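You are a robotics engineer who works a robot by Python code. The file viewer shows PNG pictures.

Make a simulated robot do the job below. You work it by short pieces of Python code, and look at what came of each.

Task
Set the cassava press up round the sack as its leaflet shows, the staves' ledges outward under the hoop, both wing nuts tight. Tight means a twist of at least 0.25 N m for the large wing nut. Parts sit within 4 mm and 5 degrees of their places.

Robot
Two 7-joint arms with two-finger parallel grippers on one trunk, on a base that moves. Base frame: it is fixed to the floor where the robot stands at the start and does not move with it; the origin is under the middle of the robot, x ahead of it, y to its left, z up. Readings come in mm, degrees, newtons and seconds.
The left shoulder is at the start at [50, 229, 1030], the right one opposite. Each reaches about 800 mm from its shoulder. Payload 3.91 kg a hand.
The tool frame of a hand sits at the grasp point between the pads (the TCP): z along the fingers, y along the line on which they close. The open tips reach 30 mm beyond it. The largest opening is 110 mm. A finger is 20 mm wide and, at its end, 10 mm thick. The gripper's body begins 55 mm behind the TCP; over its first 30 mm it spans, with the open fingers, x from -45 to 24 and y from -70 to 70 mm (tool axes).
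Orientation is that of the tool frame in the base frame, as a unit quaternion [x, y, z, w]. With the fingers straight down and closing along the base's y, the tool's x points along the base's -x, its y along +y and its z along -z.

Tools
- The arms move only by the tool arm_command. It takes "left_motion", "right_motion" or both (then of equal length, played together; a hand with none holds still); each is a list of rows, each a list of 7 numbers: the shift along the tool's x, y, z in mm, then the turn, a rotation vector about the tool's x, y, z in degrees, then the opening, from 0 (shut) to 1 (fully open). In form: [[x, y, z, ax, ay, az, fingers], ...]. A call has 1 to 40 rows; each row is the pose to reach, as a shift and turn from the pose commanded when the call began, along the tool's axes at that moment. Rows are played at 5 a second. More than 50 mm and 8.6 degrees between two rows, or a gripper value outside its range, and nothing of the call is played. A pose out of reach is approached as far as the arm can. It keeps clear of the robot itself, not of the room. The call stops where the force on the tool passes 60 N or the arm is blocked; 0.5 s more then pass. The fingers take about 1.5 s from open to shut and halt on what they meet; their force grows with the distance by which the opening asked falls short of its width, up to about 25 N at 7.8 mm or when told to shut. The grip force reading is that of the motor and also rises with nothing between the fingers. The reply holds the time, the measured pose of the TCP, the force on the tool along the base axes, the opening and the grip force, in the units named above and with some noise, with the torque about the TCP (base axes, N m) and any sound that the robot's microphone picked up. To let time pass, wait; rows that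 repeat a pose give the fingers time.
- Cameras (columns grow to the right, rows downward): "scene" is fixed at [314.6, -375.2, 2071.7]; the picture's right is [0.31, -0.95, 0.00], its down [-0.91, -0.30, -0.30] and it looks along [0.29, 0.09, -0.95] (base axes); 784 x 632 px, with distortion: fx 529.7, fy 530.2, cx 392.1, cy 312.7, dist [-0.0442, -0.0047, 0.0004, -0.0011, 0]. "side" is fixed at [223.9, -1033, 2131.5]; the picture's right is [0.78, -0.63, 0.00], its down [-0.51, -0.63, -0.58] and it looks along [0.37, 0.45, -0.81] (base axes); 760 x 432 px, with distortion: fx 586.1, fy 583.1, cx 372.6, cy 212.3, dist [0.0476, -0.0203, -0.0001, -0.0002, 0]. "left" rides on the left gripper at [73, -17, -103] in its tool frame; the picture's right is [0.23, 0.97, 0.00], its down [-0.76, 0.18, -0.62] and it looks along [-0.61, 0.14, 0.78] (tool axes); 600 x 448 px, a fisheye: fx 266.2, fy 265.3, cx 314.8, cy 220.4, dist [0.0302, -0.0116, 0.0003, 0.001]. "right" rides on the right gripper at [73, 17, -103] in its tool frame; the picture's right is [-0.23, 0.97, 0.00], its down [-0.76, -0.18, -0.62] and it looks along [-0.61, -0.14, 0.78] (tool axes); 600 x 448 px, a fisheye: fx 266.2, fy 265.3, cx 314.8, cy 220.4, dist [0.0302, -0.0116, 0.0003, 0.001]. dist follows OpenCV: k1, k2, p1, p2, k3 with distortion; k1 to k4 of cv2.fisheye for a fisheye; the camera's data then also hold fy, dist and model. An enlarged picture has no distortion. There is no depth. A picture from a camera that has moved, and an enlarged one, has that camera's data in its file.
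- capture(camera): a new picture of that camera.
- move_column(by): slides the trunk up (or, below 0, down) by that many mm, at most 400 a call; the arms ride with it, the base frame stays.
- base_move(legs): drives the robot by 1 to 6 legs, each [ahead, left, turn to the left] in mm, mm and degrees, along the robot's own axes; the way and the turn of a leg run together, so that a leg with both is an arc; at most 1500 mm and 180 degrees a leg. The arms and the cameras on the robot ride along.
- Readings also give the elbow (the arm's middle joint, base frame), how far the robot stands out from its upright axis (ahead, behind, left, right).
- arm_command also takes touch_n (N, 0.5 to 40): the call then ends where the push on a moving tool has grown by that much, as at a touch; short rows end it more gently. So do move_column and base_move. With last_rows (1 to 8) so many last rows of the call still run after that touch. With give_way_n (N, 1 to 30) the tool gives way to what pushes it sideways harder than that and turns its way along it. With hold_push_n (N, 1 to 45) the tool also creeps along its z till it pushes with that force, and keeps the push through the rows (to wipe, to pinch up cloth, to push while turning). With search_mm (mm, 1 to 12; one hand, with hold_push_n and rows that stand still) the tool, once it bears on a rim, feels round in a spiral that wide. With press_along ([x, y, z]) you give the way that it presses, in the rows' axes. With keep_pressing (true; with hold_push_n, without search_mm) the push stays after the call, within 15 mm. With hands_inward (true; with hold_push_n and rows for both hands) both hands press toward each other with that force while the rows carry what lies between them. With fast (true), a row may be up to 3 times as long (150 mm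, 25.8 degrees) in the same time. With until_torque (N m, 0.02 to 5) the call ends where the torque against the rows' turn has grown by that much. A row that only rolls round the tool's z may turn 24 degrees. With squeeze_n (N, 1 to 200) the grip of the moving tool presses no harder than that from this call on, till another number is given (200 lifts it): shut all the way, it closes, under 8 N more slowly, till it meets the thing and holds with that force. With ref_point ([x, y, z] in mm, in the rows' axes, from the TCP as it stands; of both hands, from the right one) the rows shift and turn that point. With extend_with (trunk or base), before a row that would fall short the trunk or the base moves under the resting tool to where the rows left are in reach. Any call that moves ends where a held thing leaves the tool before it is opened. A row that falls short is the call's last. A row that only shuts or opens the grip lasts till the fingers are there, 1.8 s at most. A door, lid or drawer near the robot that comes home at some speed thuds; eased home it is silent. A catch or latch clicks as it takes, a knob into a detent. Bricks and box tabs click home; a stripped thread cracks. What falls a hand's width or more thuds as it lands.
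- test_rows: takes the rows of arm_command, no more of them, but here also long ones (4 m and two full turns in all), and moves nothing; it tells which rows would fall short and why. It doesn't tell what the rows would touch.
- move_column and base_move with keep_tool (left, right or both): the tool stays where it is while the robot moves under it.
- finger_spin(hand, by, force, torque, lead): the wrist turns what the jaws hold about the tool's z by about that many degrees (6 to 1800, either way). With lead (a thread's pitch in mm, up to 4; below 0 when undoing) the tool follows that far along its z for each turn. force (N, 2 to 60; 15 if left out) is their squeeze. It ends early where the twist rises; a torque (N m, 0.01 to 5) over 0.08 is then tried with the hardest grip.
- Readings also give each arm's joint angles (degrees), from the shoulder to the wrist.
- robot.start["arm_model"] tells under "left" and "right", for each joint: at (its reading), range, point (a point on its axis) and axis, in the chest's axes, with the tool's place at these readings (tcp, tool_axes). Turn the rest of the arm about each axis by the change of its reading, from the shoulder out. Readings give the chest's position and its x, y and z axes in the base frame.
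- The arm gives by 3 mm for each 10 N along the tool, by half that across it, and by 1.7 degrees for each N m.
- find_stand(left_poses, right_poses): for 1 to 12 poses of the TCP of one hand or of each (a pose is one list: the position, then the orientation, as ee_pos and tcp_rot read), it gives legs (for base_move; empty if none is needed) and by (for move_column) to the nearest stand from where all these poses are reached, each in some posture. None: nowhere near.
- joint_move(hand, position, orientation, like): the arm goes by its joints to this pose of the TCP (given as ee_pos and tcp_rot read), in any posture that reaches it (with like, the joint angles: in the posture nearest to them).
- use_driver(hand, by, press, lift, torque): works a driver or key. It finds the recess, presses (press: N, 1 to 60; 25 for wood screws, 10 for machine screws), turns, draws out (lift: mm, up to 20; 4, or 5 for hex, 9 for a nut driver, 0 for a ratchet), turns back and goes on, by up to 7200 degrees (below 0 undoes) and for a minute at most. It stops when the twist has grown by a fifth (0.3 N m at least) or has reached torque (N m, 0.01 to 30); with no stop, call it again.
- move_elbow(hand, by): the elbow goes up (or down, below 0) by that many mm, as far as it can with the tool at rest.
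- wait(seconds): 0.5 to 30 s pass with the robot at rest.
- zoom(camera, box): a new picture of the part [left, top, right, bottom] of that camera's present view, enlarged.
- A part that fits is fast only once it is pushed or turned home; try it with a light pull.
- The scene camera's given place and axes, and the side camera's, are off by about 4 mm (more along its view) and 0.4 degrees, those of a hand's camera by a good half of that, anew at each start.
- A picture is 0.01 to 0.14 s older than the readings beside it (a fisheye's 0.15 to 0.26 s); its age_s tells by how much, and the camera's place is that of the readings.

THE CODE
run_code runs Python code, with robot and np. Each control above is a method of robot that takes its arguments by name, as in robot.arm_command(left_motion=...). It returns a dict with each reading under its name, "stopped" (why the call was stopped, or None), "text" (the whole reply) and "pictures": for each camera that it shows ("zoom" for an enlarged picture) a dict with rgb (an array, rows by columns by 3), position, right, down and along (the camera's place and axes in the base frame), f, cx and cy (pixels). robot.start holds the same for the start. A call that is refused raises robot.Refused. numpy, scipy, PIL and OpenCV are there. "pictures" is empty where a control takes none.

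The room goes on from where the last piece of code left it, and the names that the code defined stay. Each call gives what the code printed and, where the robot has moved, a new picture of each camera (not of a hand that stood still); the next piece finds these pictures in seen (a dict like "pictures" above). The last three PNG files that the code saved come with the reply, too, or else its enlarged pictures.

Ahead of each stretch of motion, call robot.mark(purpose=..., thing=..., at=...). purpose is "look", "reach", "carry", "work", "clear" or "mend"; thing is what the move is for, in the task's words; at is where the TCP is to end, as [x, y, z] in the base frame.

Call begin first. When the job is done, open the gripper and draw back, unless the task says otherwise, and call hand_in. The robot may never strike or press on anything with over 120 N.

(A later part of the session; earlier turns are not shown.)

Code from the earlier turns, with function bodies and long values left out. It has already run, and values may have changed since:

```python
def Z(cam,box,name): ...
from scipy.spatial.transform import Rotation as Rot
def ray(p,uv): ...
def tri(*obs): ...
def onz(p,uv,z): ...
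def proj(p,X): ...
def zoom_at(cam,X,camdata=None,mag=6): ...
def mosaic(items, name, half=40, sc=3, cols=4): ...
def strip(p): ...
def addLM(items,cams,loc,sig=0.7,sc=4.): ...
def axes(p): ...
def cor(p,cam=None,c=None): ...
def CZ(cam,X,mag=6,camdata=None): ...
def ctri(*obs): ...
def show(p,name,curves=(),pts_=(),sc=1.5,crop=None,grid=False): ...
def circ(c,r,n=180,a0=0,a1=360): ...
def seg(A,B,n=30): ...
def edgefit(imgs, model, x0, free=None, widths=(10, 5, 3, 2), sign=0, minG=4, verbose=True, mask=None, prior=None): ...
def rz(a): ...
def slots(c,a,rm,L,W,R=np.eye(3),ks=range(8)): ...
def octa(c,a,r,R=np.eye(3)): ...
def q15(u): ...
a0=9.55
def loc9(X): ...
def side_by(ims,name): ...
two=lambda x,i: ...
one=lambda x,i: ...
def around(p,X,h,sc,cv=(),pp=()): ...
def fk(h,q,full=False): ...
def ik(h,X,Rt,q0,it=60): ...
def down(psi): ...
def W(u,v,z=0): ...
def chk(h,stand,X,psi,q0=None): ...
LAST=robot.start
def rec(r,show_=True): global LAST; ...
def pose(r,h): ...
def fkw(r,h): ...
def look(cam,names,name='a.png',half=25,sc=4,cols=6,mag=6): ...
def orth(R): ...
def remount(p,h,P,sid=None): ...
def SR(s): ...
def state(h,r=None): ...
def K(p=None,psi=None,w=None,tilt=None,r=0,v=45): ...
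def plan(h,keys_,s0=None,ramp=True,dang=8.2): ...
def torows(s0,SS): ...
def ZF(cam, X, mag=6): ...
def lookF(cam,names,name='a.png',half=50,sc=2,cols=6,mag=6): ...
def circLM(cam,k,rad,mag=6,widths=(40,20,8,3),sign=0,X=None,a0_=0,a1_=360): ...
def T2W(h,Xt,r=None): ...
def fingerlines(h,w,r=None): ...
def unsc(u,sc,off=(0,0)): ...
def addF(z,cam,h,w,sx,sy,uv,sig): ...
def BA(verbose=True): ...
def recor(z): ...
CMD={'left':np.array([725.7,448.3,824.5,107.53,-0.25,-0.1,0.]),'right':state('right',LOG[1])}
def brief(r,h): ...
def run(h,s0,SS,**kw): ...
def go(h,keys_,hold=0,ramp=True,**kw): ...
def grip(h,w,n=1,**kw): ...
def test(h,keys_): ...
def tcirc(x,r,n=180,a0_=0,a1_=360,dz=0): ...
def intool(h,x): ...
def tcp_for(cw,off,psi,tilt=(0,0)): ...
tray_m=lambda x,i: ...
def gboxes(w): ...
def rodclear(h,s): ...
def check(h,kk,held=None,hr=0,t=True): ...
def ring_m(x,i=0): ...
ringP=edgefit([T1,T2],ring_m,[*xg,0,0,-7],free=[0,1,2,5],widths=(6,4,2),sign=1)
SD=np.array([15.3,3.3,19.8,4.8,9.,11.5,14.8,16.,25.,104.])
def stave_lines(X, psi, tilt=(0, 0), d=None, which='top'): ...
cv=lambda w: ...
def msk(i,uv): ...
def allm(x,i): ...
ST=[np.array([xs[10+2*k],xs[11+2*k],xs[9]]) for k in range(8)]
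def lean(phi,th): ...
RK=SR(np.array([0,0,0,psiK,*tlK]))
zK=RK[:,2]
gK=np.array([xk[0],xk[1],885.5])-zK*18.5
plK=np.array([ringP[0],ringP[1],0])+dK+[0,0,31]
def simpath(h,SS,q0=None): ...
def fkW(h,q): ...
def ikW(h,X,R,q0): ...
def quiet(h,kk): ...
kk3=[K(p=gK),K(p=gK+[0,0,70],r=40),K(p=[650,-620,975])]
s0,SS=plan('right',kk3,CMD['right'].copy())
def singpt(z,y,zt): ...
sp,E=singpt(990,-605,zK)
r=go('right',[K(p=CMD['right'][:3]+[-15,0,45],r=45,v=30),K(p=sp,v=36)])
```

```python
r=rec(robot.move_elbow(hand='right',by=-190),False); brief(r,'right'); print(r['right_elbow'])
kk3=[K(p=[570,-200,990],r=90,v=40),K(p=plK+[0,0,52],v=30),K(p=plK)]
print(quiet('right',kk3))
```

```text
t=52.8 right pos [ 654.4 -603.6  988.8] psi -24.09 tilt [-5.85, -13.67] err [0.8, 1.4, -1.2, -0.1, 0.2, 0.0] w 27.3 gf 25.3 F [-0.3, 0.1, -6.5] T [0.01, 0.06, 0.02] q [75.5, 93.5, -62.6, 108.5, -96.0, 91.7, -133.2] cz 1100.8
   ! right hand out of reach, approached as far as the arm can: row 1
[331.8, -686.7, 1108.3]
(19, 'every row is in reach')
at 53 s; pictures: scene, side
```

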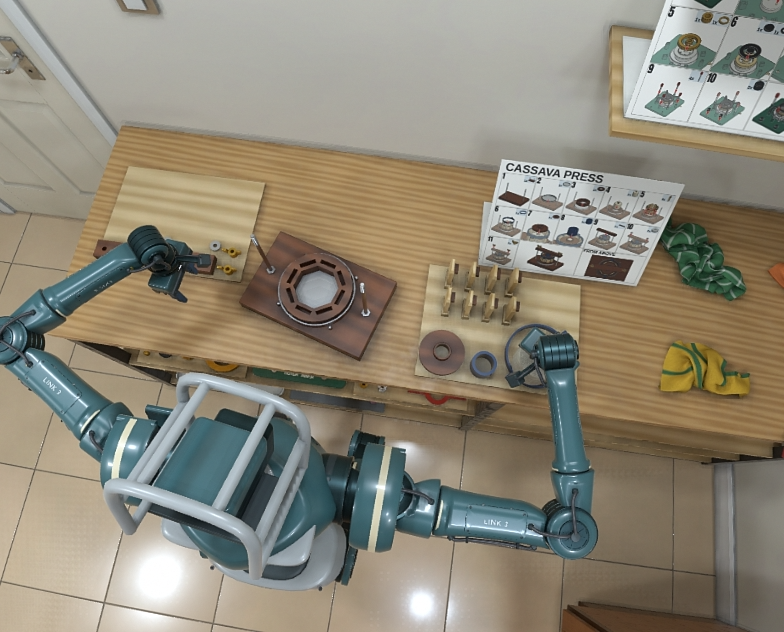

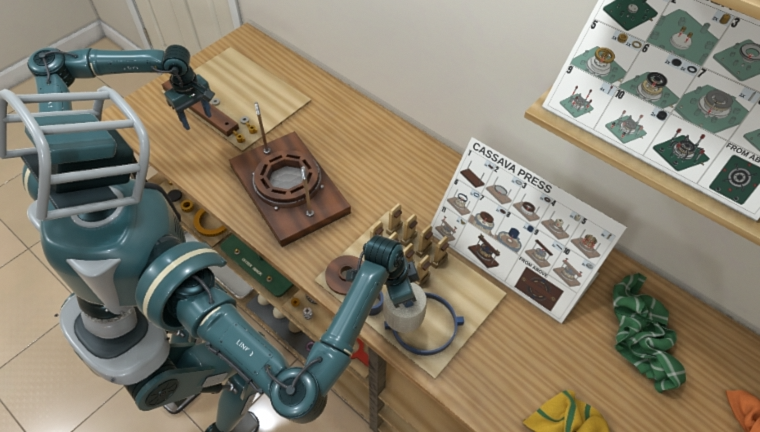

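```python
kk3=[K(p=[575,-190,990],r=100,v=42),K(p=plK+[0,0,48],v=28)]
SS=check('right',kk3,held=np.array([0,0,18.5])+RK.T@[0,0,-50],hr=50,t=False)
r=go('right',kk3,hold=2)
p,R=pose(LAST,'right'); xg=p+zK*18.5+[0,0,-18.4]
zt=ZF('right',xg+[0,0,-30],2.5);T1=ZF('scene',xg);T2=ZF('side',xg)
sack_m=lambda x,i:[tcirc(x,45.87)]
x2=edgefit([zt,T1,T2],sack_m,[*xg,0,0],widths=(8,5,3,2)); print(x2[:2]-ringP[:2])
cv=sack_m(x2,0)+[tcirc(x2,49,dz=-41),tcirc(x2,45,dz=-82)]+ring_m(ringP)
side_by([show(zt,None,cv,sc=1.2),show(T1,None,cv,sc=1.2)],'a.png');show(T2,'b.png',cv,sc=1.5)
```

```text
18 rows; min rod clearance 50.3 at [ 621.3 -140.3  987.   -24. ]
held clearance 16.3 [ 611.6 -157.7  987.7  -24. ]
t=56.8 right pos [691.2 -56.9 981.3] psi -24.09 tilt [-5.99, -13.76] err [0.4, 0.6, -1.1, -0.1, 0.1, -0.1] w 27.3 gf 25.2 F [0.0, -0.7, -6.2] T [0.01, 0.01, 0.02] q [100.3, 3.4, -91.2, 78.1, -94.3, 95.7, -73.8] cz 1098.3
fit [696.38, -59.25, 944.2, 1.08, -0.45] n 303 inl 0.76 med 0.55
[1.2 0.2]
at 57 s; pictures: scene, right, side, a.png, b.png
```

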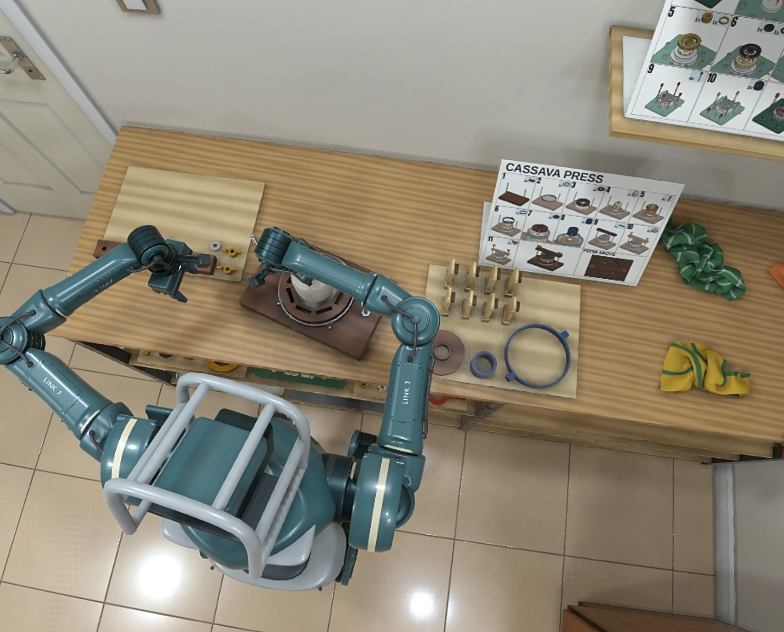

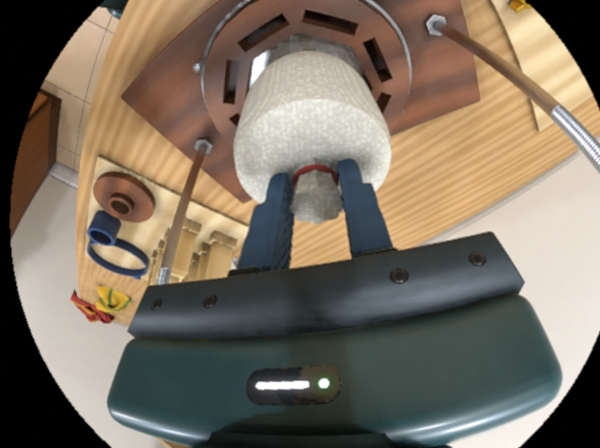

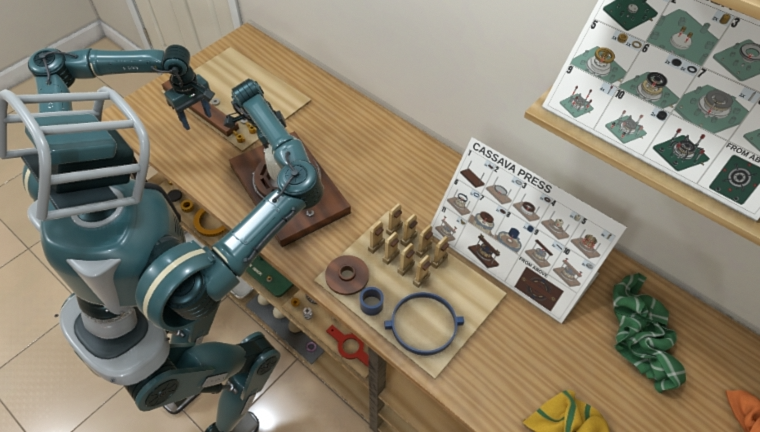

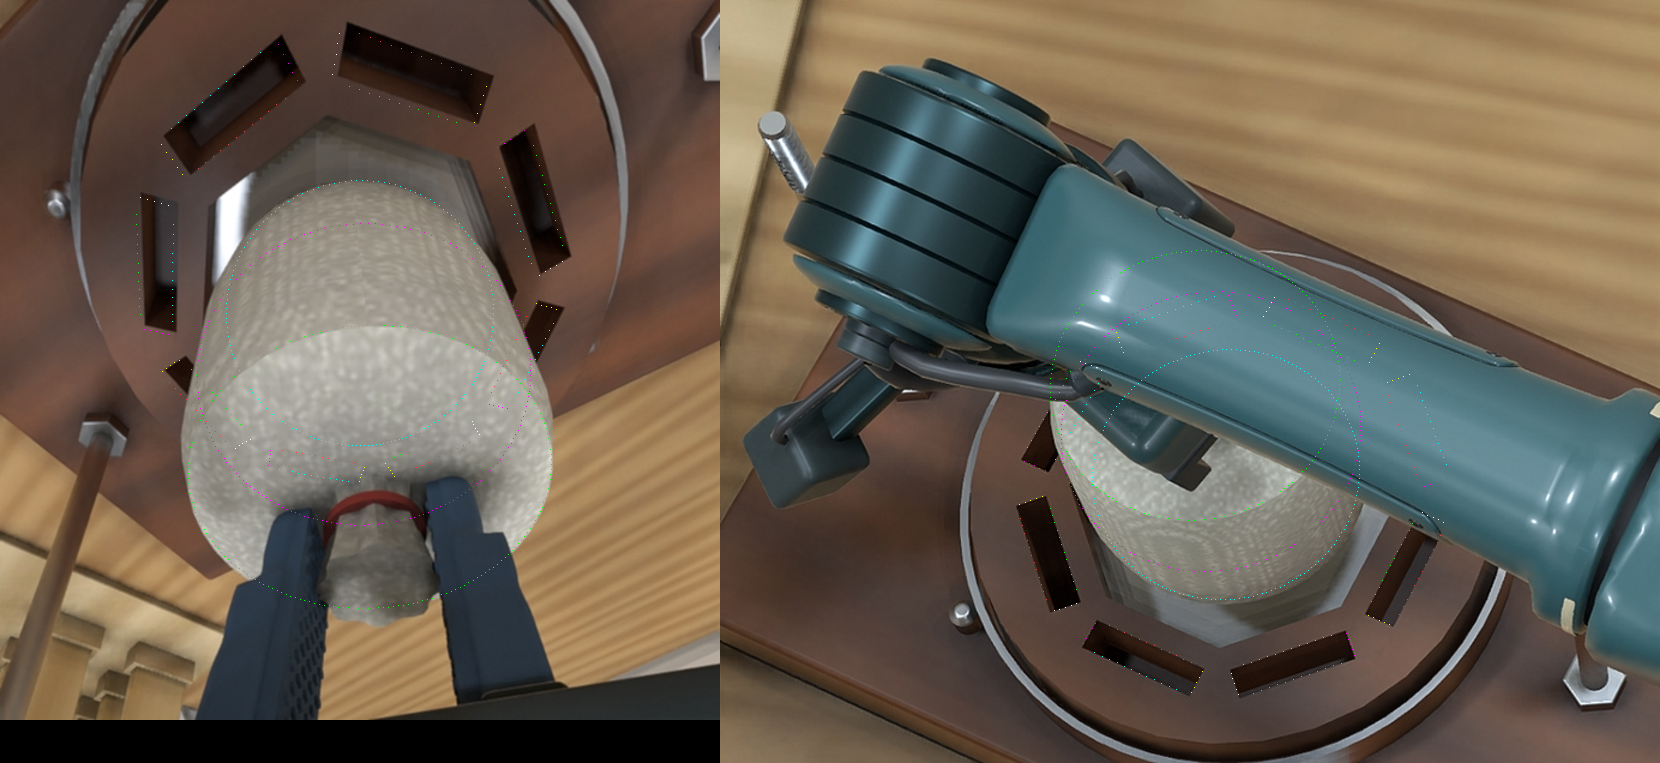

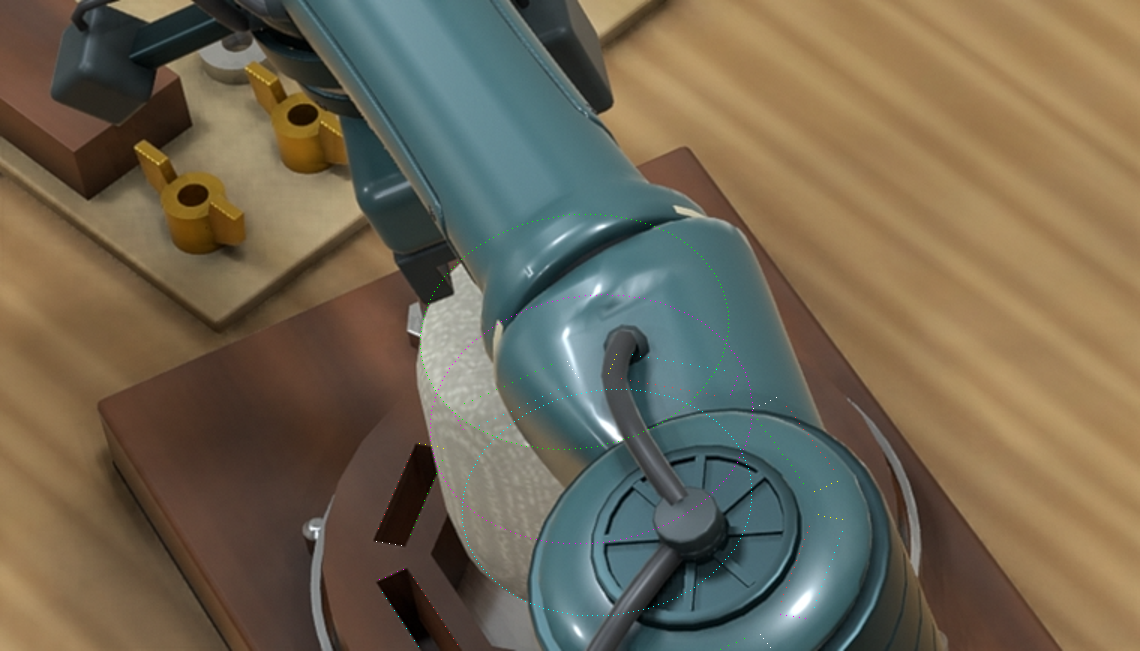

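```python
zt=ZF('right',xg+[-20,10,-50],2.3)
def ringv(ks): return lambda x,i=0: slots(x[:3],x[5],65.85,40.78,10.61,Rot.from_rotvec(np.radians([x[3],x[4],0])).as_matrix(),ks)
xr2=edgefit([zt],ringv([2,3,4,5]),ringP,free=[0,1,5],widths=(8,5,3,2),sign=1)
xr3=edgefit([zt],ringv([2,3,4,5]),xr2,free=[0,1,2,5],widths=(3,2),sign=1)
sm2=lambda x,i:[tcirc(x,45.87,90,60,260),tcirc(x,45.87,40,110,200,dz=-82.3)]
x3=edgefit([zt],sm2,x2,widths=(6,4,2))
Rs=Rot.from_rotvec(np.radians([x3[3],x3[4],0])).as_matrix(); print('bottom',x3[:3]+Rs@[0,0,-82]-xr2[:3],'mid',x3[:3]+Rs@[0,0,-41]-xr2[:3])
show(zt,'a.png',sm2(x3,0)+ring_m(xr2),sc=1.7)
```

```text
fit [695.28, -57.72, 850.94, 0.0, 0.0, -7.05] n 136 inl 1.0 med 0.23
fit [695.37, -57.76, 850.36, 0.0, 0.0, -7.05] n 136 inl 1.0 med 0.22
fit [696.21, -59.12, 945.3, -0.19, -0.34] n 126 inl 0.96 med 0.24
bottom [ 1.4 -1.7 12.4] mid [ 1.2 -1.5 53.4]
at 57 s; pictures: a.png
```

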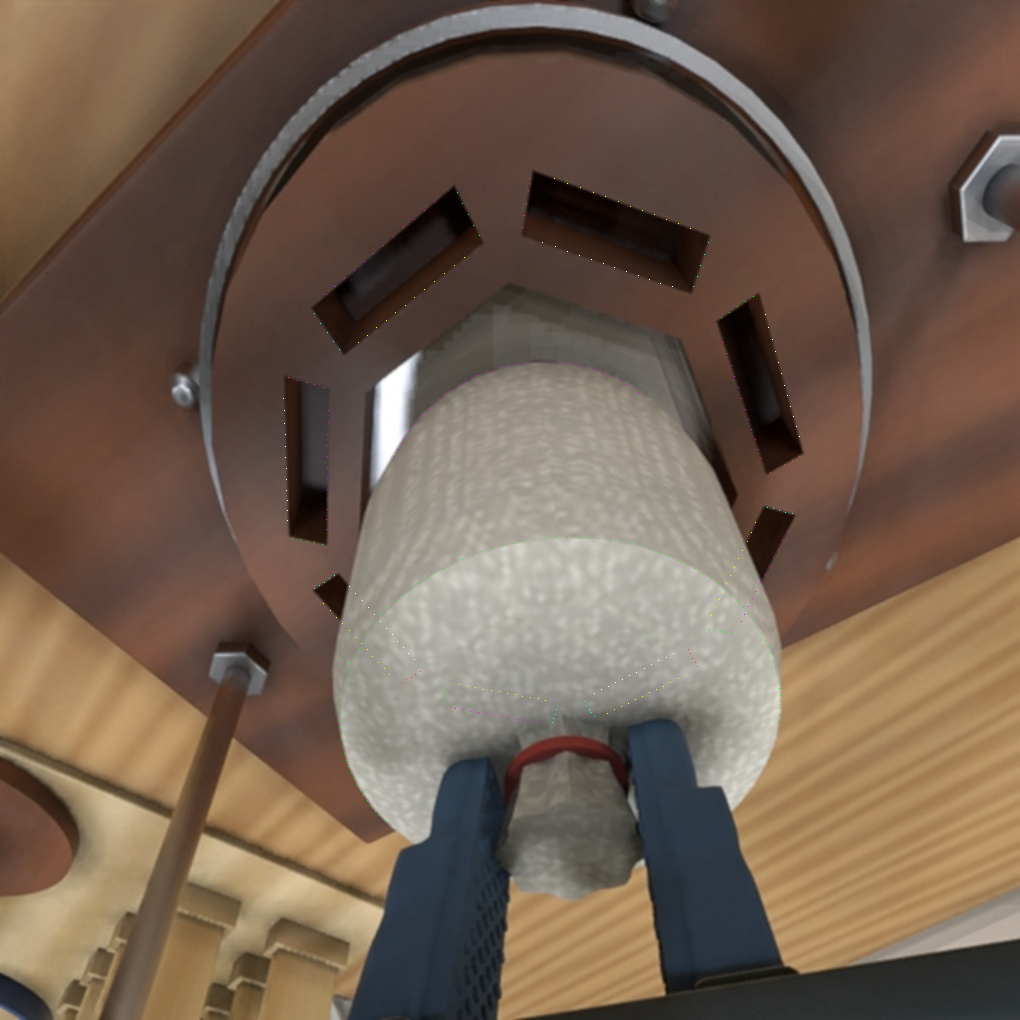

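```python
p0=CMD['right'][:3].copy()
r=go('right',[K(p=p0+[-1.2,1.5,-8],v=5),K(p=p0+[-1.2,1.5,-48],v=5)],ramp=False,touch_n=7.5)
p,R=pose(LAST,'right'); xg=p+zK*18.5+[0,0,-18]
zt=ZF('right',xg+[-20,10,-30],2.3)
xr2=edgefit([zt],ringv([3,4]),xr2,free=[0,1],widths=(8,5,3,2),sign=1)
x3=edgefit([zt],lambda x,i:[tcirc(x,45.87,90,60,260)],[*xg,0,0],free=[0,1,2],widths=(6,4,2)); print(x3[:3]-xr2[:3])
show(zt,'a.png',sack_m(x3,0)+ring_m(xr2),sc=1.3)
```

```text
t=59.1 right pos [690.  -56.6 937. ] psi -24.23 tilt [-6.03, -13.87] err [0.4, -0.6, 2.6, -0.2, 0.1, -0.2] w 27.3 gf 25.4 F [1.3, 0.9, -0.8] T [-0.02, 0.02, -0.02] q [96.3, 3.3, -94.2, 79.3, -97.5, 91.9, -71.9] cz 1098.4
fit [695.46, -59.07, 850.94, 0.0, 0.0, -7.05] n 68 inl 0.93 med 0.22
fit [695.0, -58.78, 900.93, 0.0, 0.0] n 85 inl 0.96 med 0.21
[-0.5  0.3 50. ]
at 59 s; pictures: scene, right, side, a.png
```

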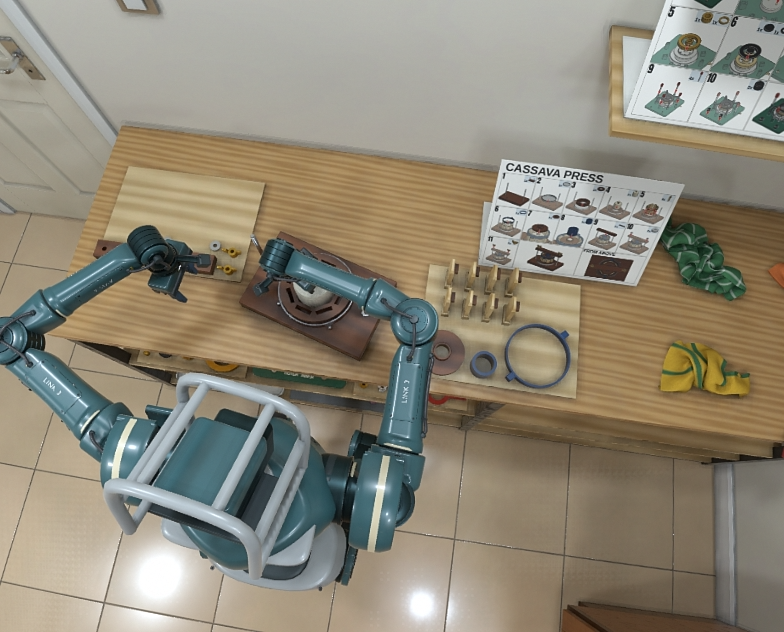

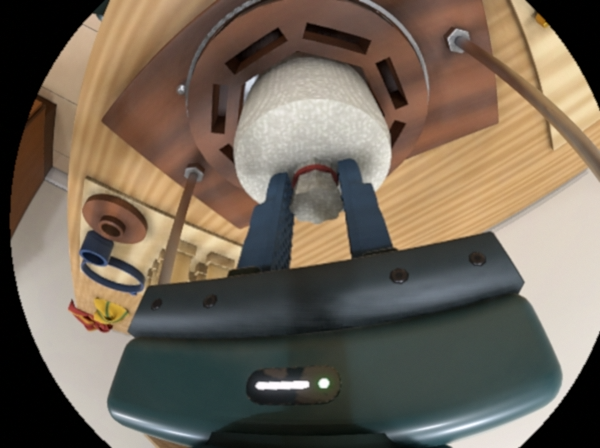

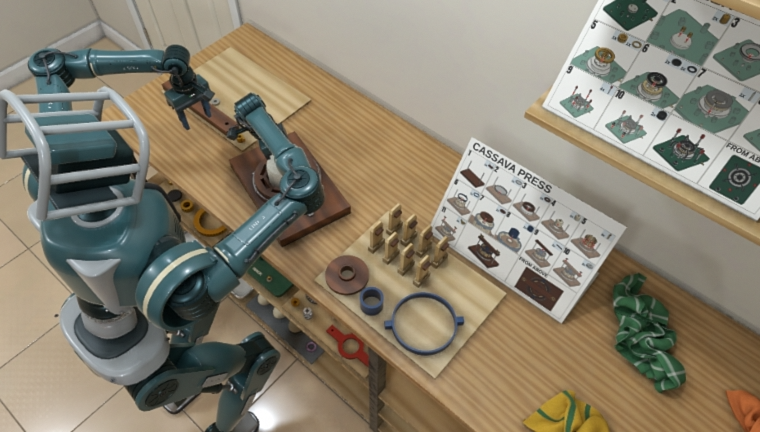

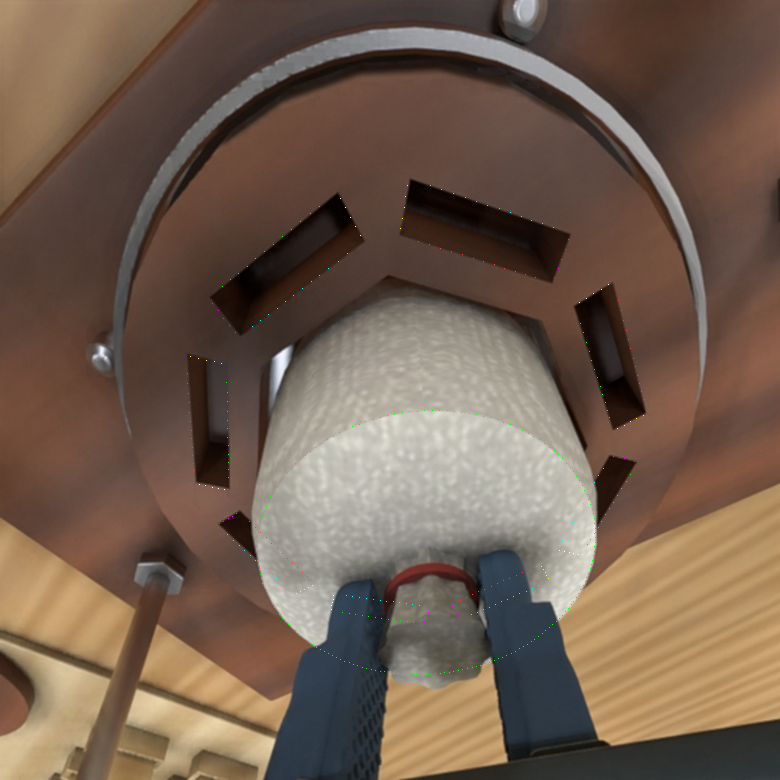

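```python
robot.mark(purpose='clear',thing='sack',at=(CMD['right'][:3]+[0,0,50]).tolist())
r=grip('right',42)
psA=a0; psB=a0-180; GZ=14.2
p0=CMD['right'][:3].copy()
g=ST[0]+[0,0,GZ]
kk=[K(p=p0+[0,0,55],r=30,v=30),K(p=[760,-190,995],psi=-5,tilt=lean(-15,6),w=32,r=80),K(p=g+[0,0,65],psi=psA,tilt=(0,0),w=22,r=30),K(p=g+[0,0,26],v=25)]
SS=check('right',kk,t=False)
robot.mark(purpose='reach',thing='stave',at=g.tolist())
r=go('right',kk,hold=2)
def stave_hand(X,psi,side,tilt=(0,0),foot=False,low=-85):
    # edges that the hand camera sees; side=+1 if the camera is toward the stave's local +x
    a1,b1,a2,b2,h1,lw,lo,lt,lb,H=SD
    R=Rot.from_rotvec(np.radians([tilt[0],tilt[1],0])).as_matrix()@rz(psi-90); E=[]
    def e(A,B,n=12,m=.1):
        A=np.array(A,float)*[side,1,1];B=np.array(B,float)*[side,1,1];E.append(seg(A+(B-A)*m,B-(B-A)*m,n)@R.T+X)
    e((a2,-b2,-h1),(a2,b2,-h1),8);e((a1,-b1,0),(a1,b1,0),6)
    e((a2,-b2,-h1),(a2,-b2,low),24,.03);e((a2,b2,-h1),(a2,b2,low),24,.03)
    e((a1,b1,0),(a2,b2,-h1),6);e((a1,-b1,0),(a2,-b2,-h1),6)
    if not foot:
        e((-a1,b1,0),(a1,b1,0));e((-a1,-b1,0),(a1,-b1,0));e((-lw,lo,-lt),(lw,lo,-lt));e((lw,b2+3,-lt),(lw,lo,-lt),6)
    return E
zs=ZF('right',ST[0]+[0,0,-30],4)
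m=lambda x,i:stave_hand(x[:3],x[3],+1)
xx=edgefit([zs],m,[*ST[0],a0-90],free=[0,1,2],widths=(14,8,4,2),minG=2); print(xx[:3]-ST[0])
show(zs,'a.png',m(xx,0),sc=1.7)
```

```text
t=60.7 right pos [690.1 -56.7 936.9] psi -24.09 tilt [-5.88, -13.78] err [0.5, -0.7, 2.5, -0.1, 0.2, -0.1] w 42.3 gf 0.1 F [-1.2, 1.0, 2.5] T [0.0, 0.0, -0.03] q [96.3, 3.3, -94.2, 79.2, -97.4, 91.8, -72.1] cz 1098.9
12 rows; min rod clearance 25.7 at [ 734.9 -146.3  992.5  -11.5]
t=63.6 right pos [ 763.3 -378.8  930.9] psi 9.52 tilt [0.12, -0.1] err [-0.2, -1.2, -1.4, -0.0, 0.1, -0.1] w 21.9 gf 0.1 F [-0.6, 0.0, 0.2] T [-0.02, -0.02, -0.01] q [91.5, 49.8, -88.3, 84.9, -89.3, 92.9, -146.1] cz 1098.9
fit [760.71, -377.95, 896.19, -80.45] n 98 inl 0.8 med 0.28
[-2.7 -0.4  4.1]
at 64 s; pictures: scene, right, side, a.png
```

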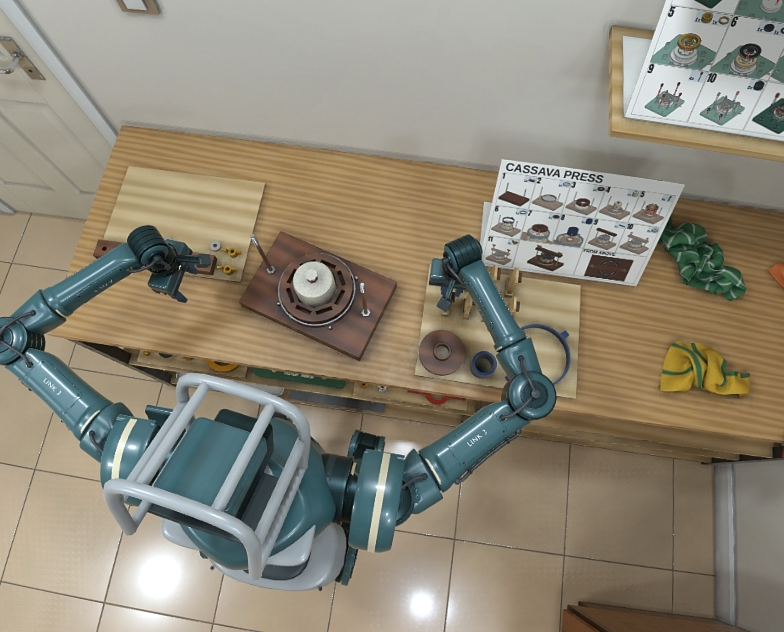

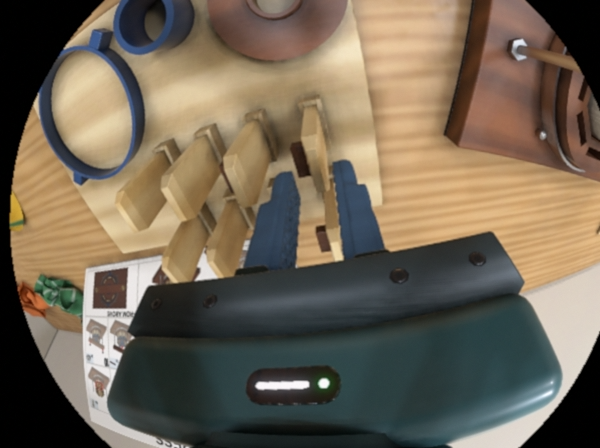

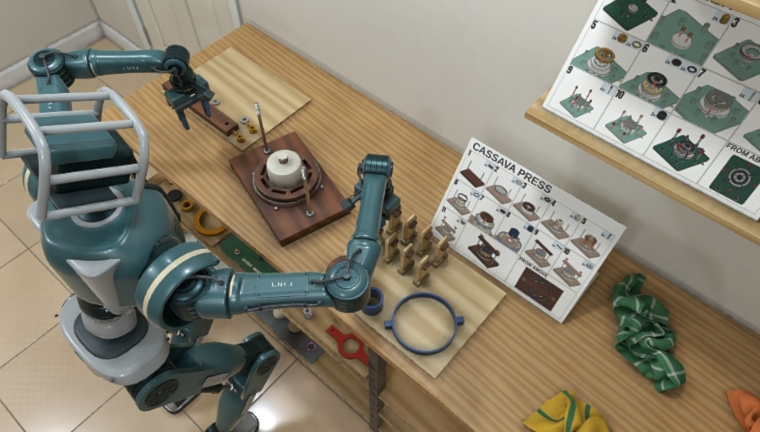

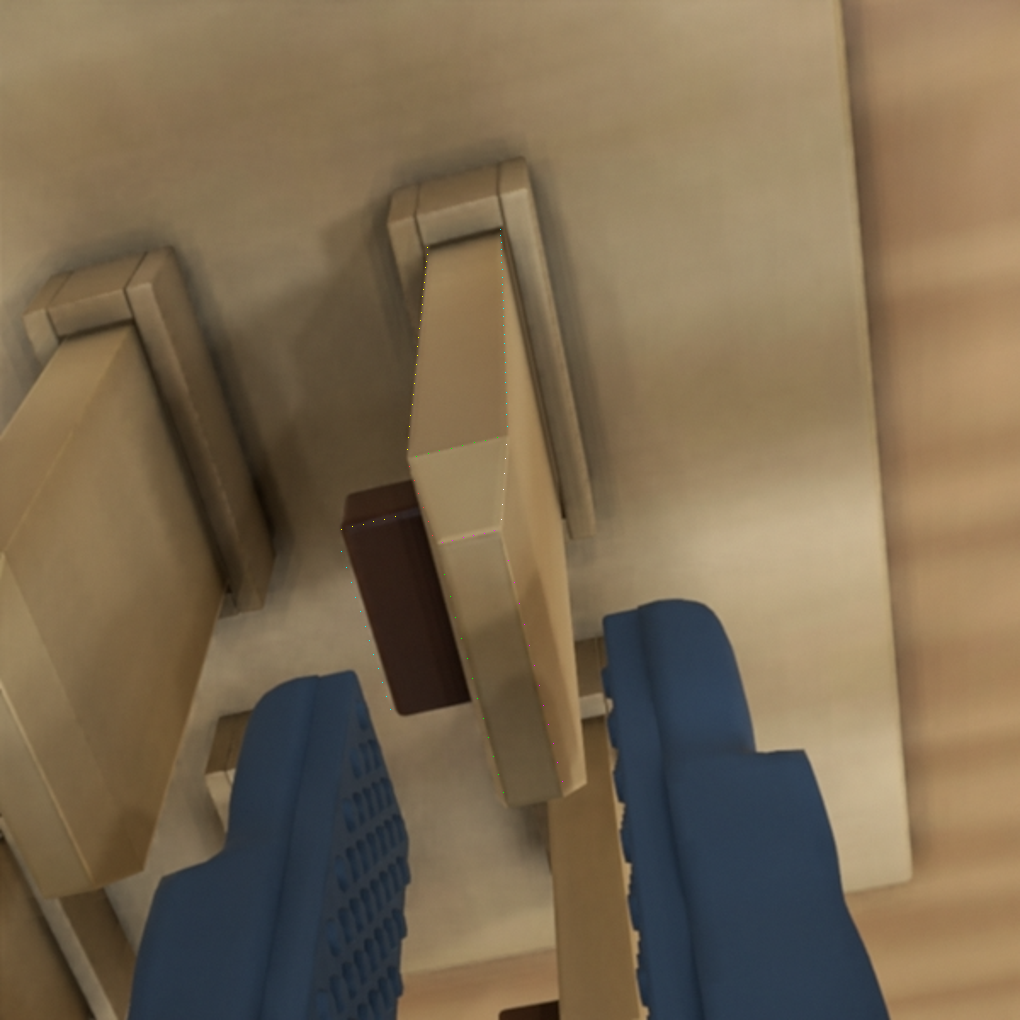

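```python
xx=edgefit([zs],m,[*ST[0],a0-90],free=[0,1],widths=(14,8,4,2),minG=2); print(xx[:3]-ST[0])
g1=ZF('scene',T2W('right',[0,0,10]));g2=ZF('side',T2W('right',[0,0,10]))
fl=fingerlines('right',21.9)
side_by([around(g1,T2W('right',[0,0,10]),130,3,fl),around(g2,T2W('right',[0,0,10]),130,3,fl)],'a.png')
D1=ZF('scene',[660,-470,810]);D2=ZF('side',[660,-470,810])
xsp=edgefit([D1,D2],two,[643.3,-505.8,828.6,29.88,23.35],widths=(6,3,2))
xdc=edgefit([D1,D2],one,[645.6,-401.3,813.5,17.38],widths=(6,3,2))
zd=ZF('right',xdc[:3],4); x_=edgefit([zd],one,xdc,free=[0,1,2],widths=(10,5,2)); print(x_-xdc)
zp=ZF('right',xsp[:3],4); x__=edgefit([zp],two,xsp,free=[0,1,2],widths=(10,5,2)); print(x__-xsp)
zr=ZF('right',ringP[:3],3)
side_by([show(zd,None,one(xdc,0),sc=1),show(zp,None,two(xsp,0),sc=1),show(zr,None,ring_m(ringP),sc=1)],'b.png')
show(zs,'c.png',fl+stave_hand(ST[0],a0-90,1)+stave_hand(ST[1],a0-90,1),sc=1.7)
```

```text
fit [762.19, -378.16, 892.09, -80.45] n 110 inl 0.77 med 0.62
[-1.3 -0.6  0. ]
fit [643.22, -505.78, 828.39, 29.89, 23.4] n 646 inl 0.95 med 0.23
fit [645.84, -401.38, 812.58, 17.42] n 271 inl 0.89 med 0.25
fit [644.67, -401.89, 812.53, 17.42] n 86 inl 0.94 med 0.15
[-1.2 -0.5 -0.   0. ]
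fit [641.96, -506.58, 826.93, 29.89, 23.4] n 359 inl 1.0 med 0.01
[-1.3 -0.8 -1.5  0.   0. ]
at 64 s; pictures: a.png, b.png, c.png
```

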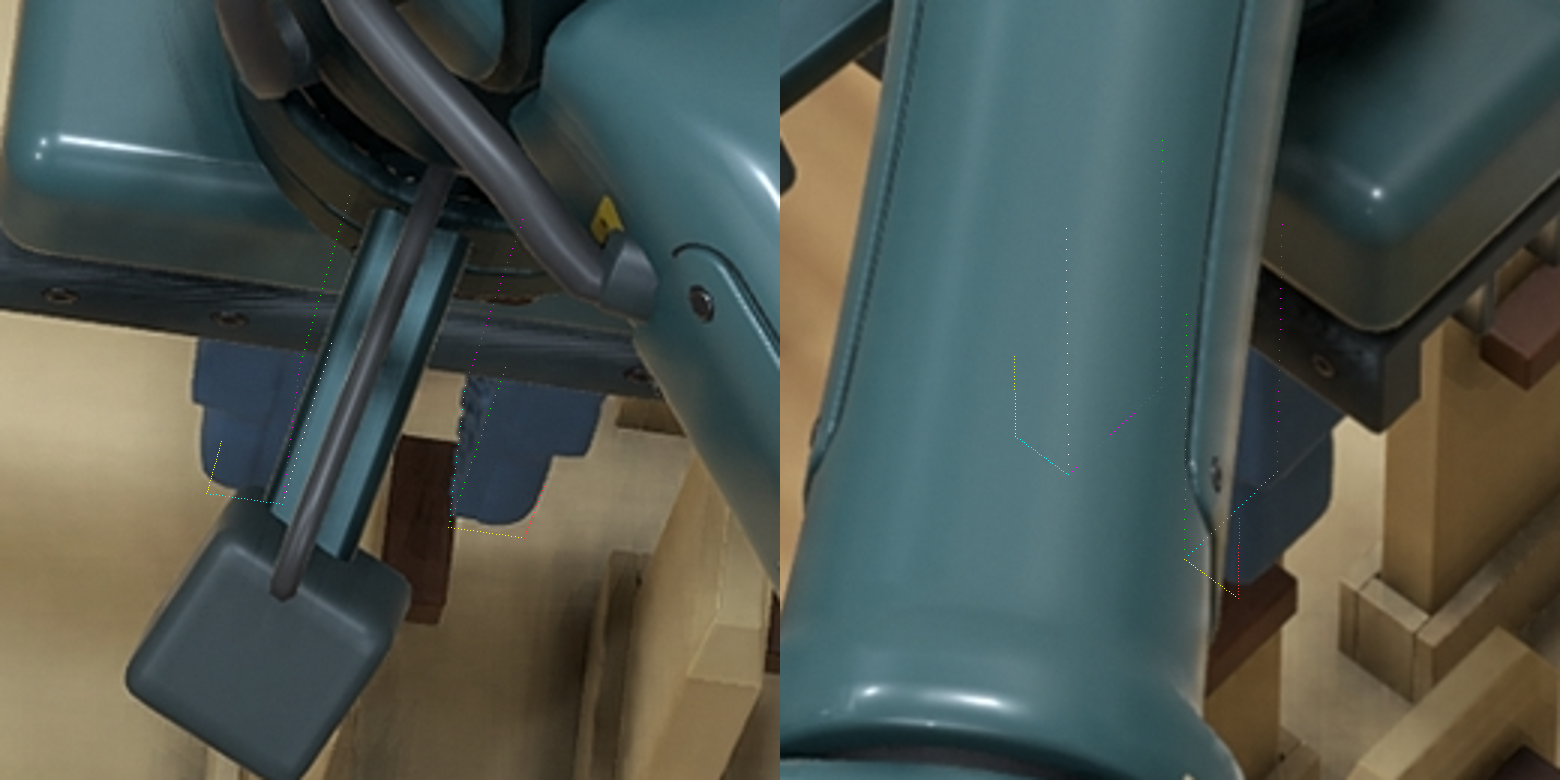

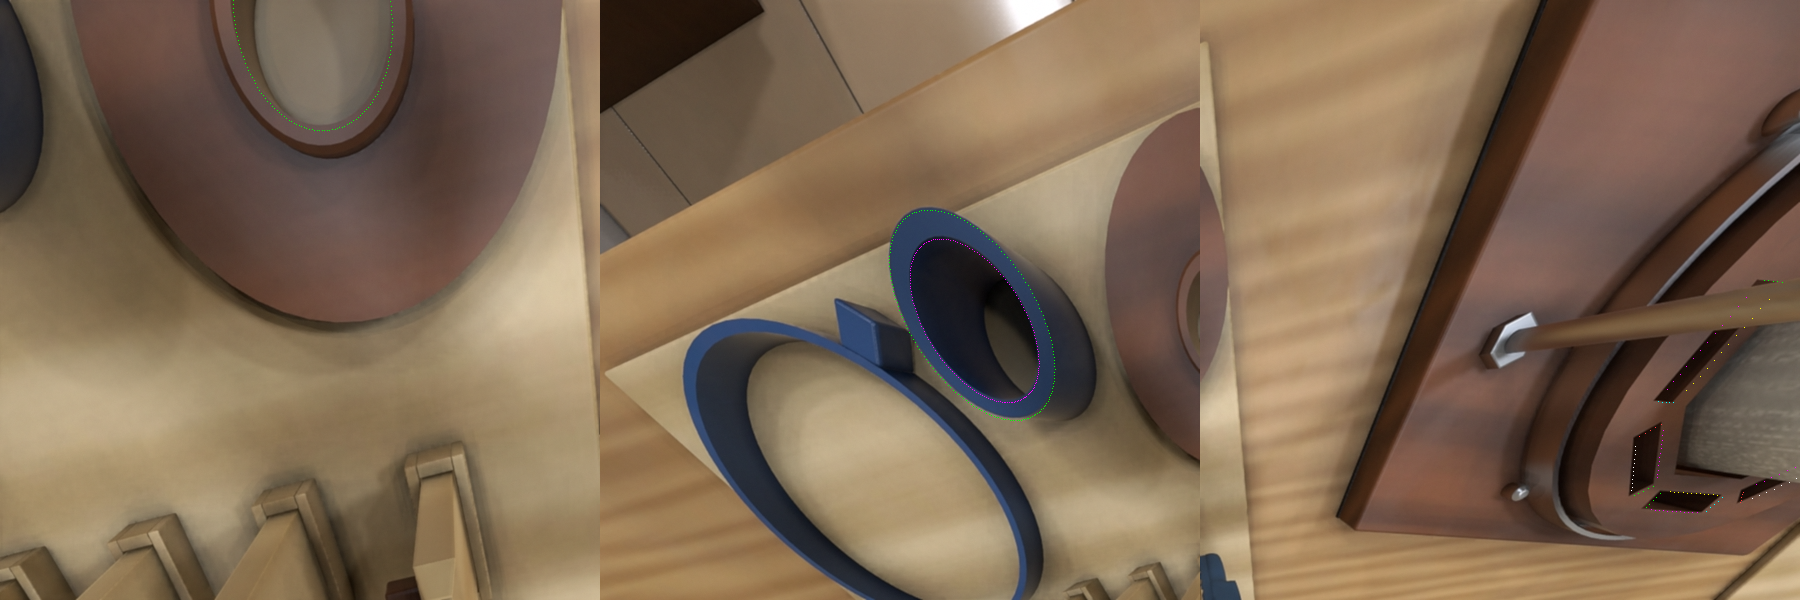

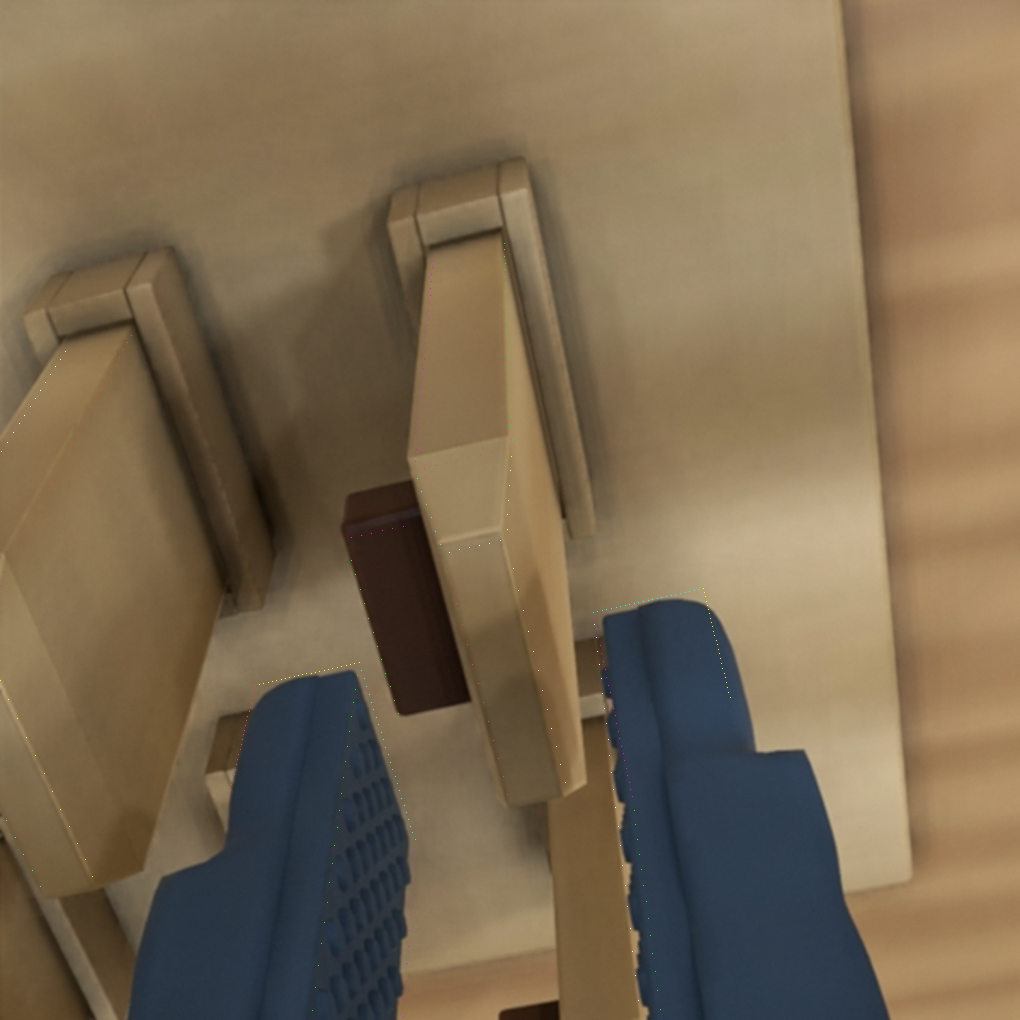

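```python
p,R=pose(LAST,'right'); d=np.array([xx[0],xx[1],ST[0][2]+GZ])-p; print(d)
r=go('right',[K(p=CMD['right'][:3]+d,w=18,v=12)])
r=grip('right',0,n=2)
def slotpos(k,ring=None):
    ring=ringP if ring is None else ring
    th=ring[5]+45*k; return ring[:3]+rz(th)@[65.85,0,0],th
robot.mark(purpose='carry',thing='stave',at=(slotpos(4)[0]+[0,0,86.7]).tolist())
r=go('right',[K(p=CMD['right'][:3]+[0,0,24],v=12,r=4),K(p=CMD['right'][:3]+[-5,8,80],v=30)],hold=2)
zs=ZF('right',T2W('right',[18,0,70]),5)
p,R=pose(LAST,'right'); X=T2W('right',[0,0,GZ])
m=lambda x,i:stave_hand(x[:3],x[3],+1,x[4:6],foot=True,low=-103)
show(zs,'a.png',m(np.array([*X,a0-90,0,0]),0),sc=1.7)
g1=ZF('scene',T2W('right',[0,0,70]));g2=ZF('side',T2W('right',[0,0,70]))
side_by([around(g1,T2W('right',[0,0,70]),160,2.5),around(g2,T2W('right',[0,0,70]),160,2.5)],'b.png')
```

```text
[ -1.1   0.6 -24.6]
t=64.8 right pos [ 762.9 -377.3  905.8] psi 9.52 tilt [0.12, -0.1] err [0.6, -0.3, -1.9, -0.0, 0.1, -0.1] w 18.7 gf 0.0 F [0.6, -0.2, -0.3] T [-0.01, 0.02, -0.02] q [89.0, 50.0, -89.0, 85.4, -90.6, 90.1, -145.8] cz 1098.9
t=66.0 right pos [ 762.9 -377.3  905.5] psi 9.52 tilt [0.12, -0.1] err [0.6, -0.3, -2.2, -0.0, 0.1, -0.1] w 8.9 gf 24.4 F [0.4, -0.5, 0.2] T [0.01, 0.01, 0.02] q [89.0, 50.0, -89.0, 85.4, -90.6, 90.1, -145.8] cz 1098.9
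t=67.5 right pos [ 758.  -369.5  986.9] psi 9.52 tilt [0.12, -0.1] err [0.7, -0.5, -0.8, -0.0, 0.1, -0.1] w 8.9 gf 25.0 F [-0.2, 0.1, -0.7] T [0.0, -0.01, 0.0] q [97.3, 48.7, -86.9, 85.1, -85.9, 98.9, -144.3] cz 1100.0
at 68 s; pictures: scene, right, side, a.png, b.png
```

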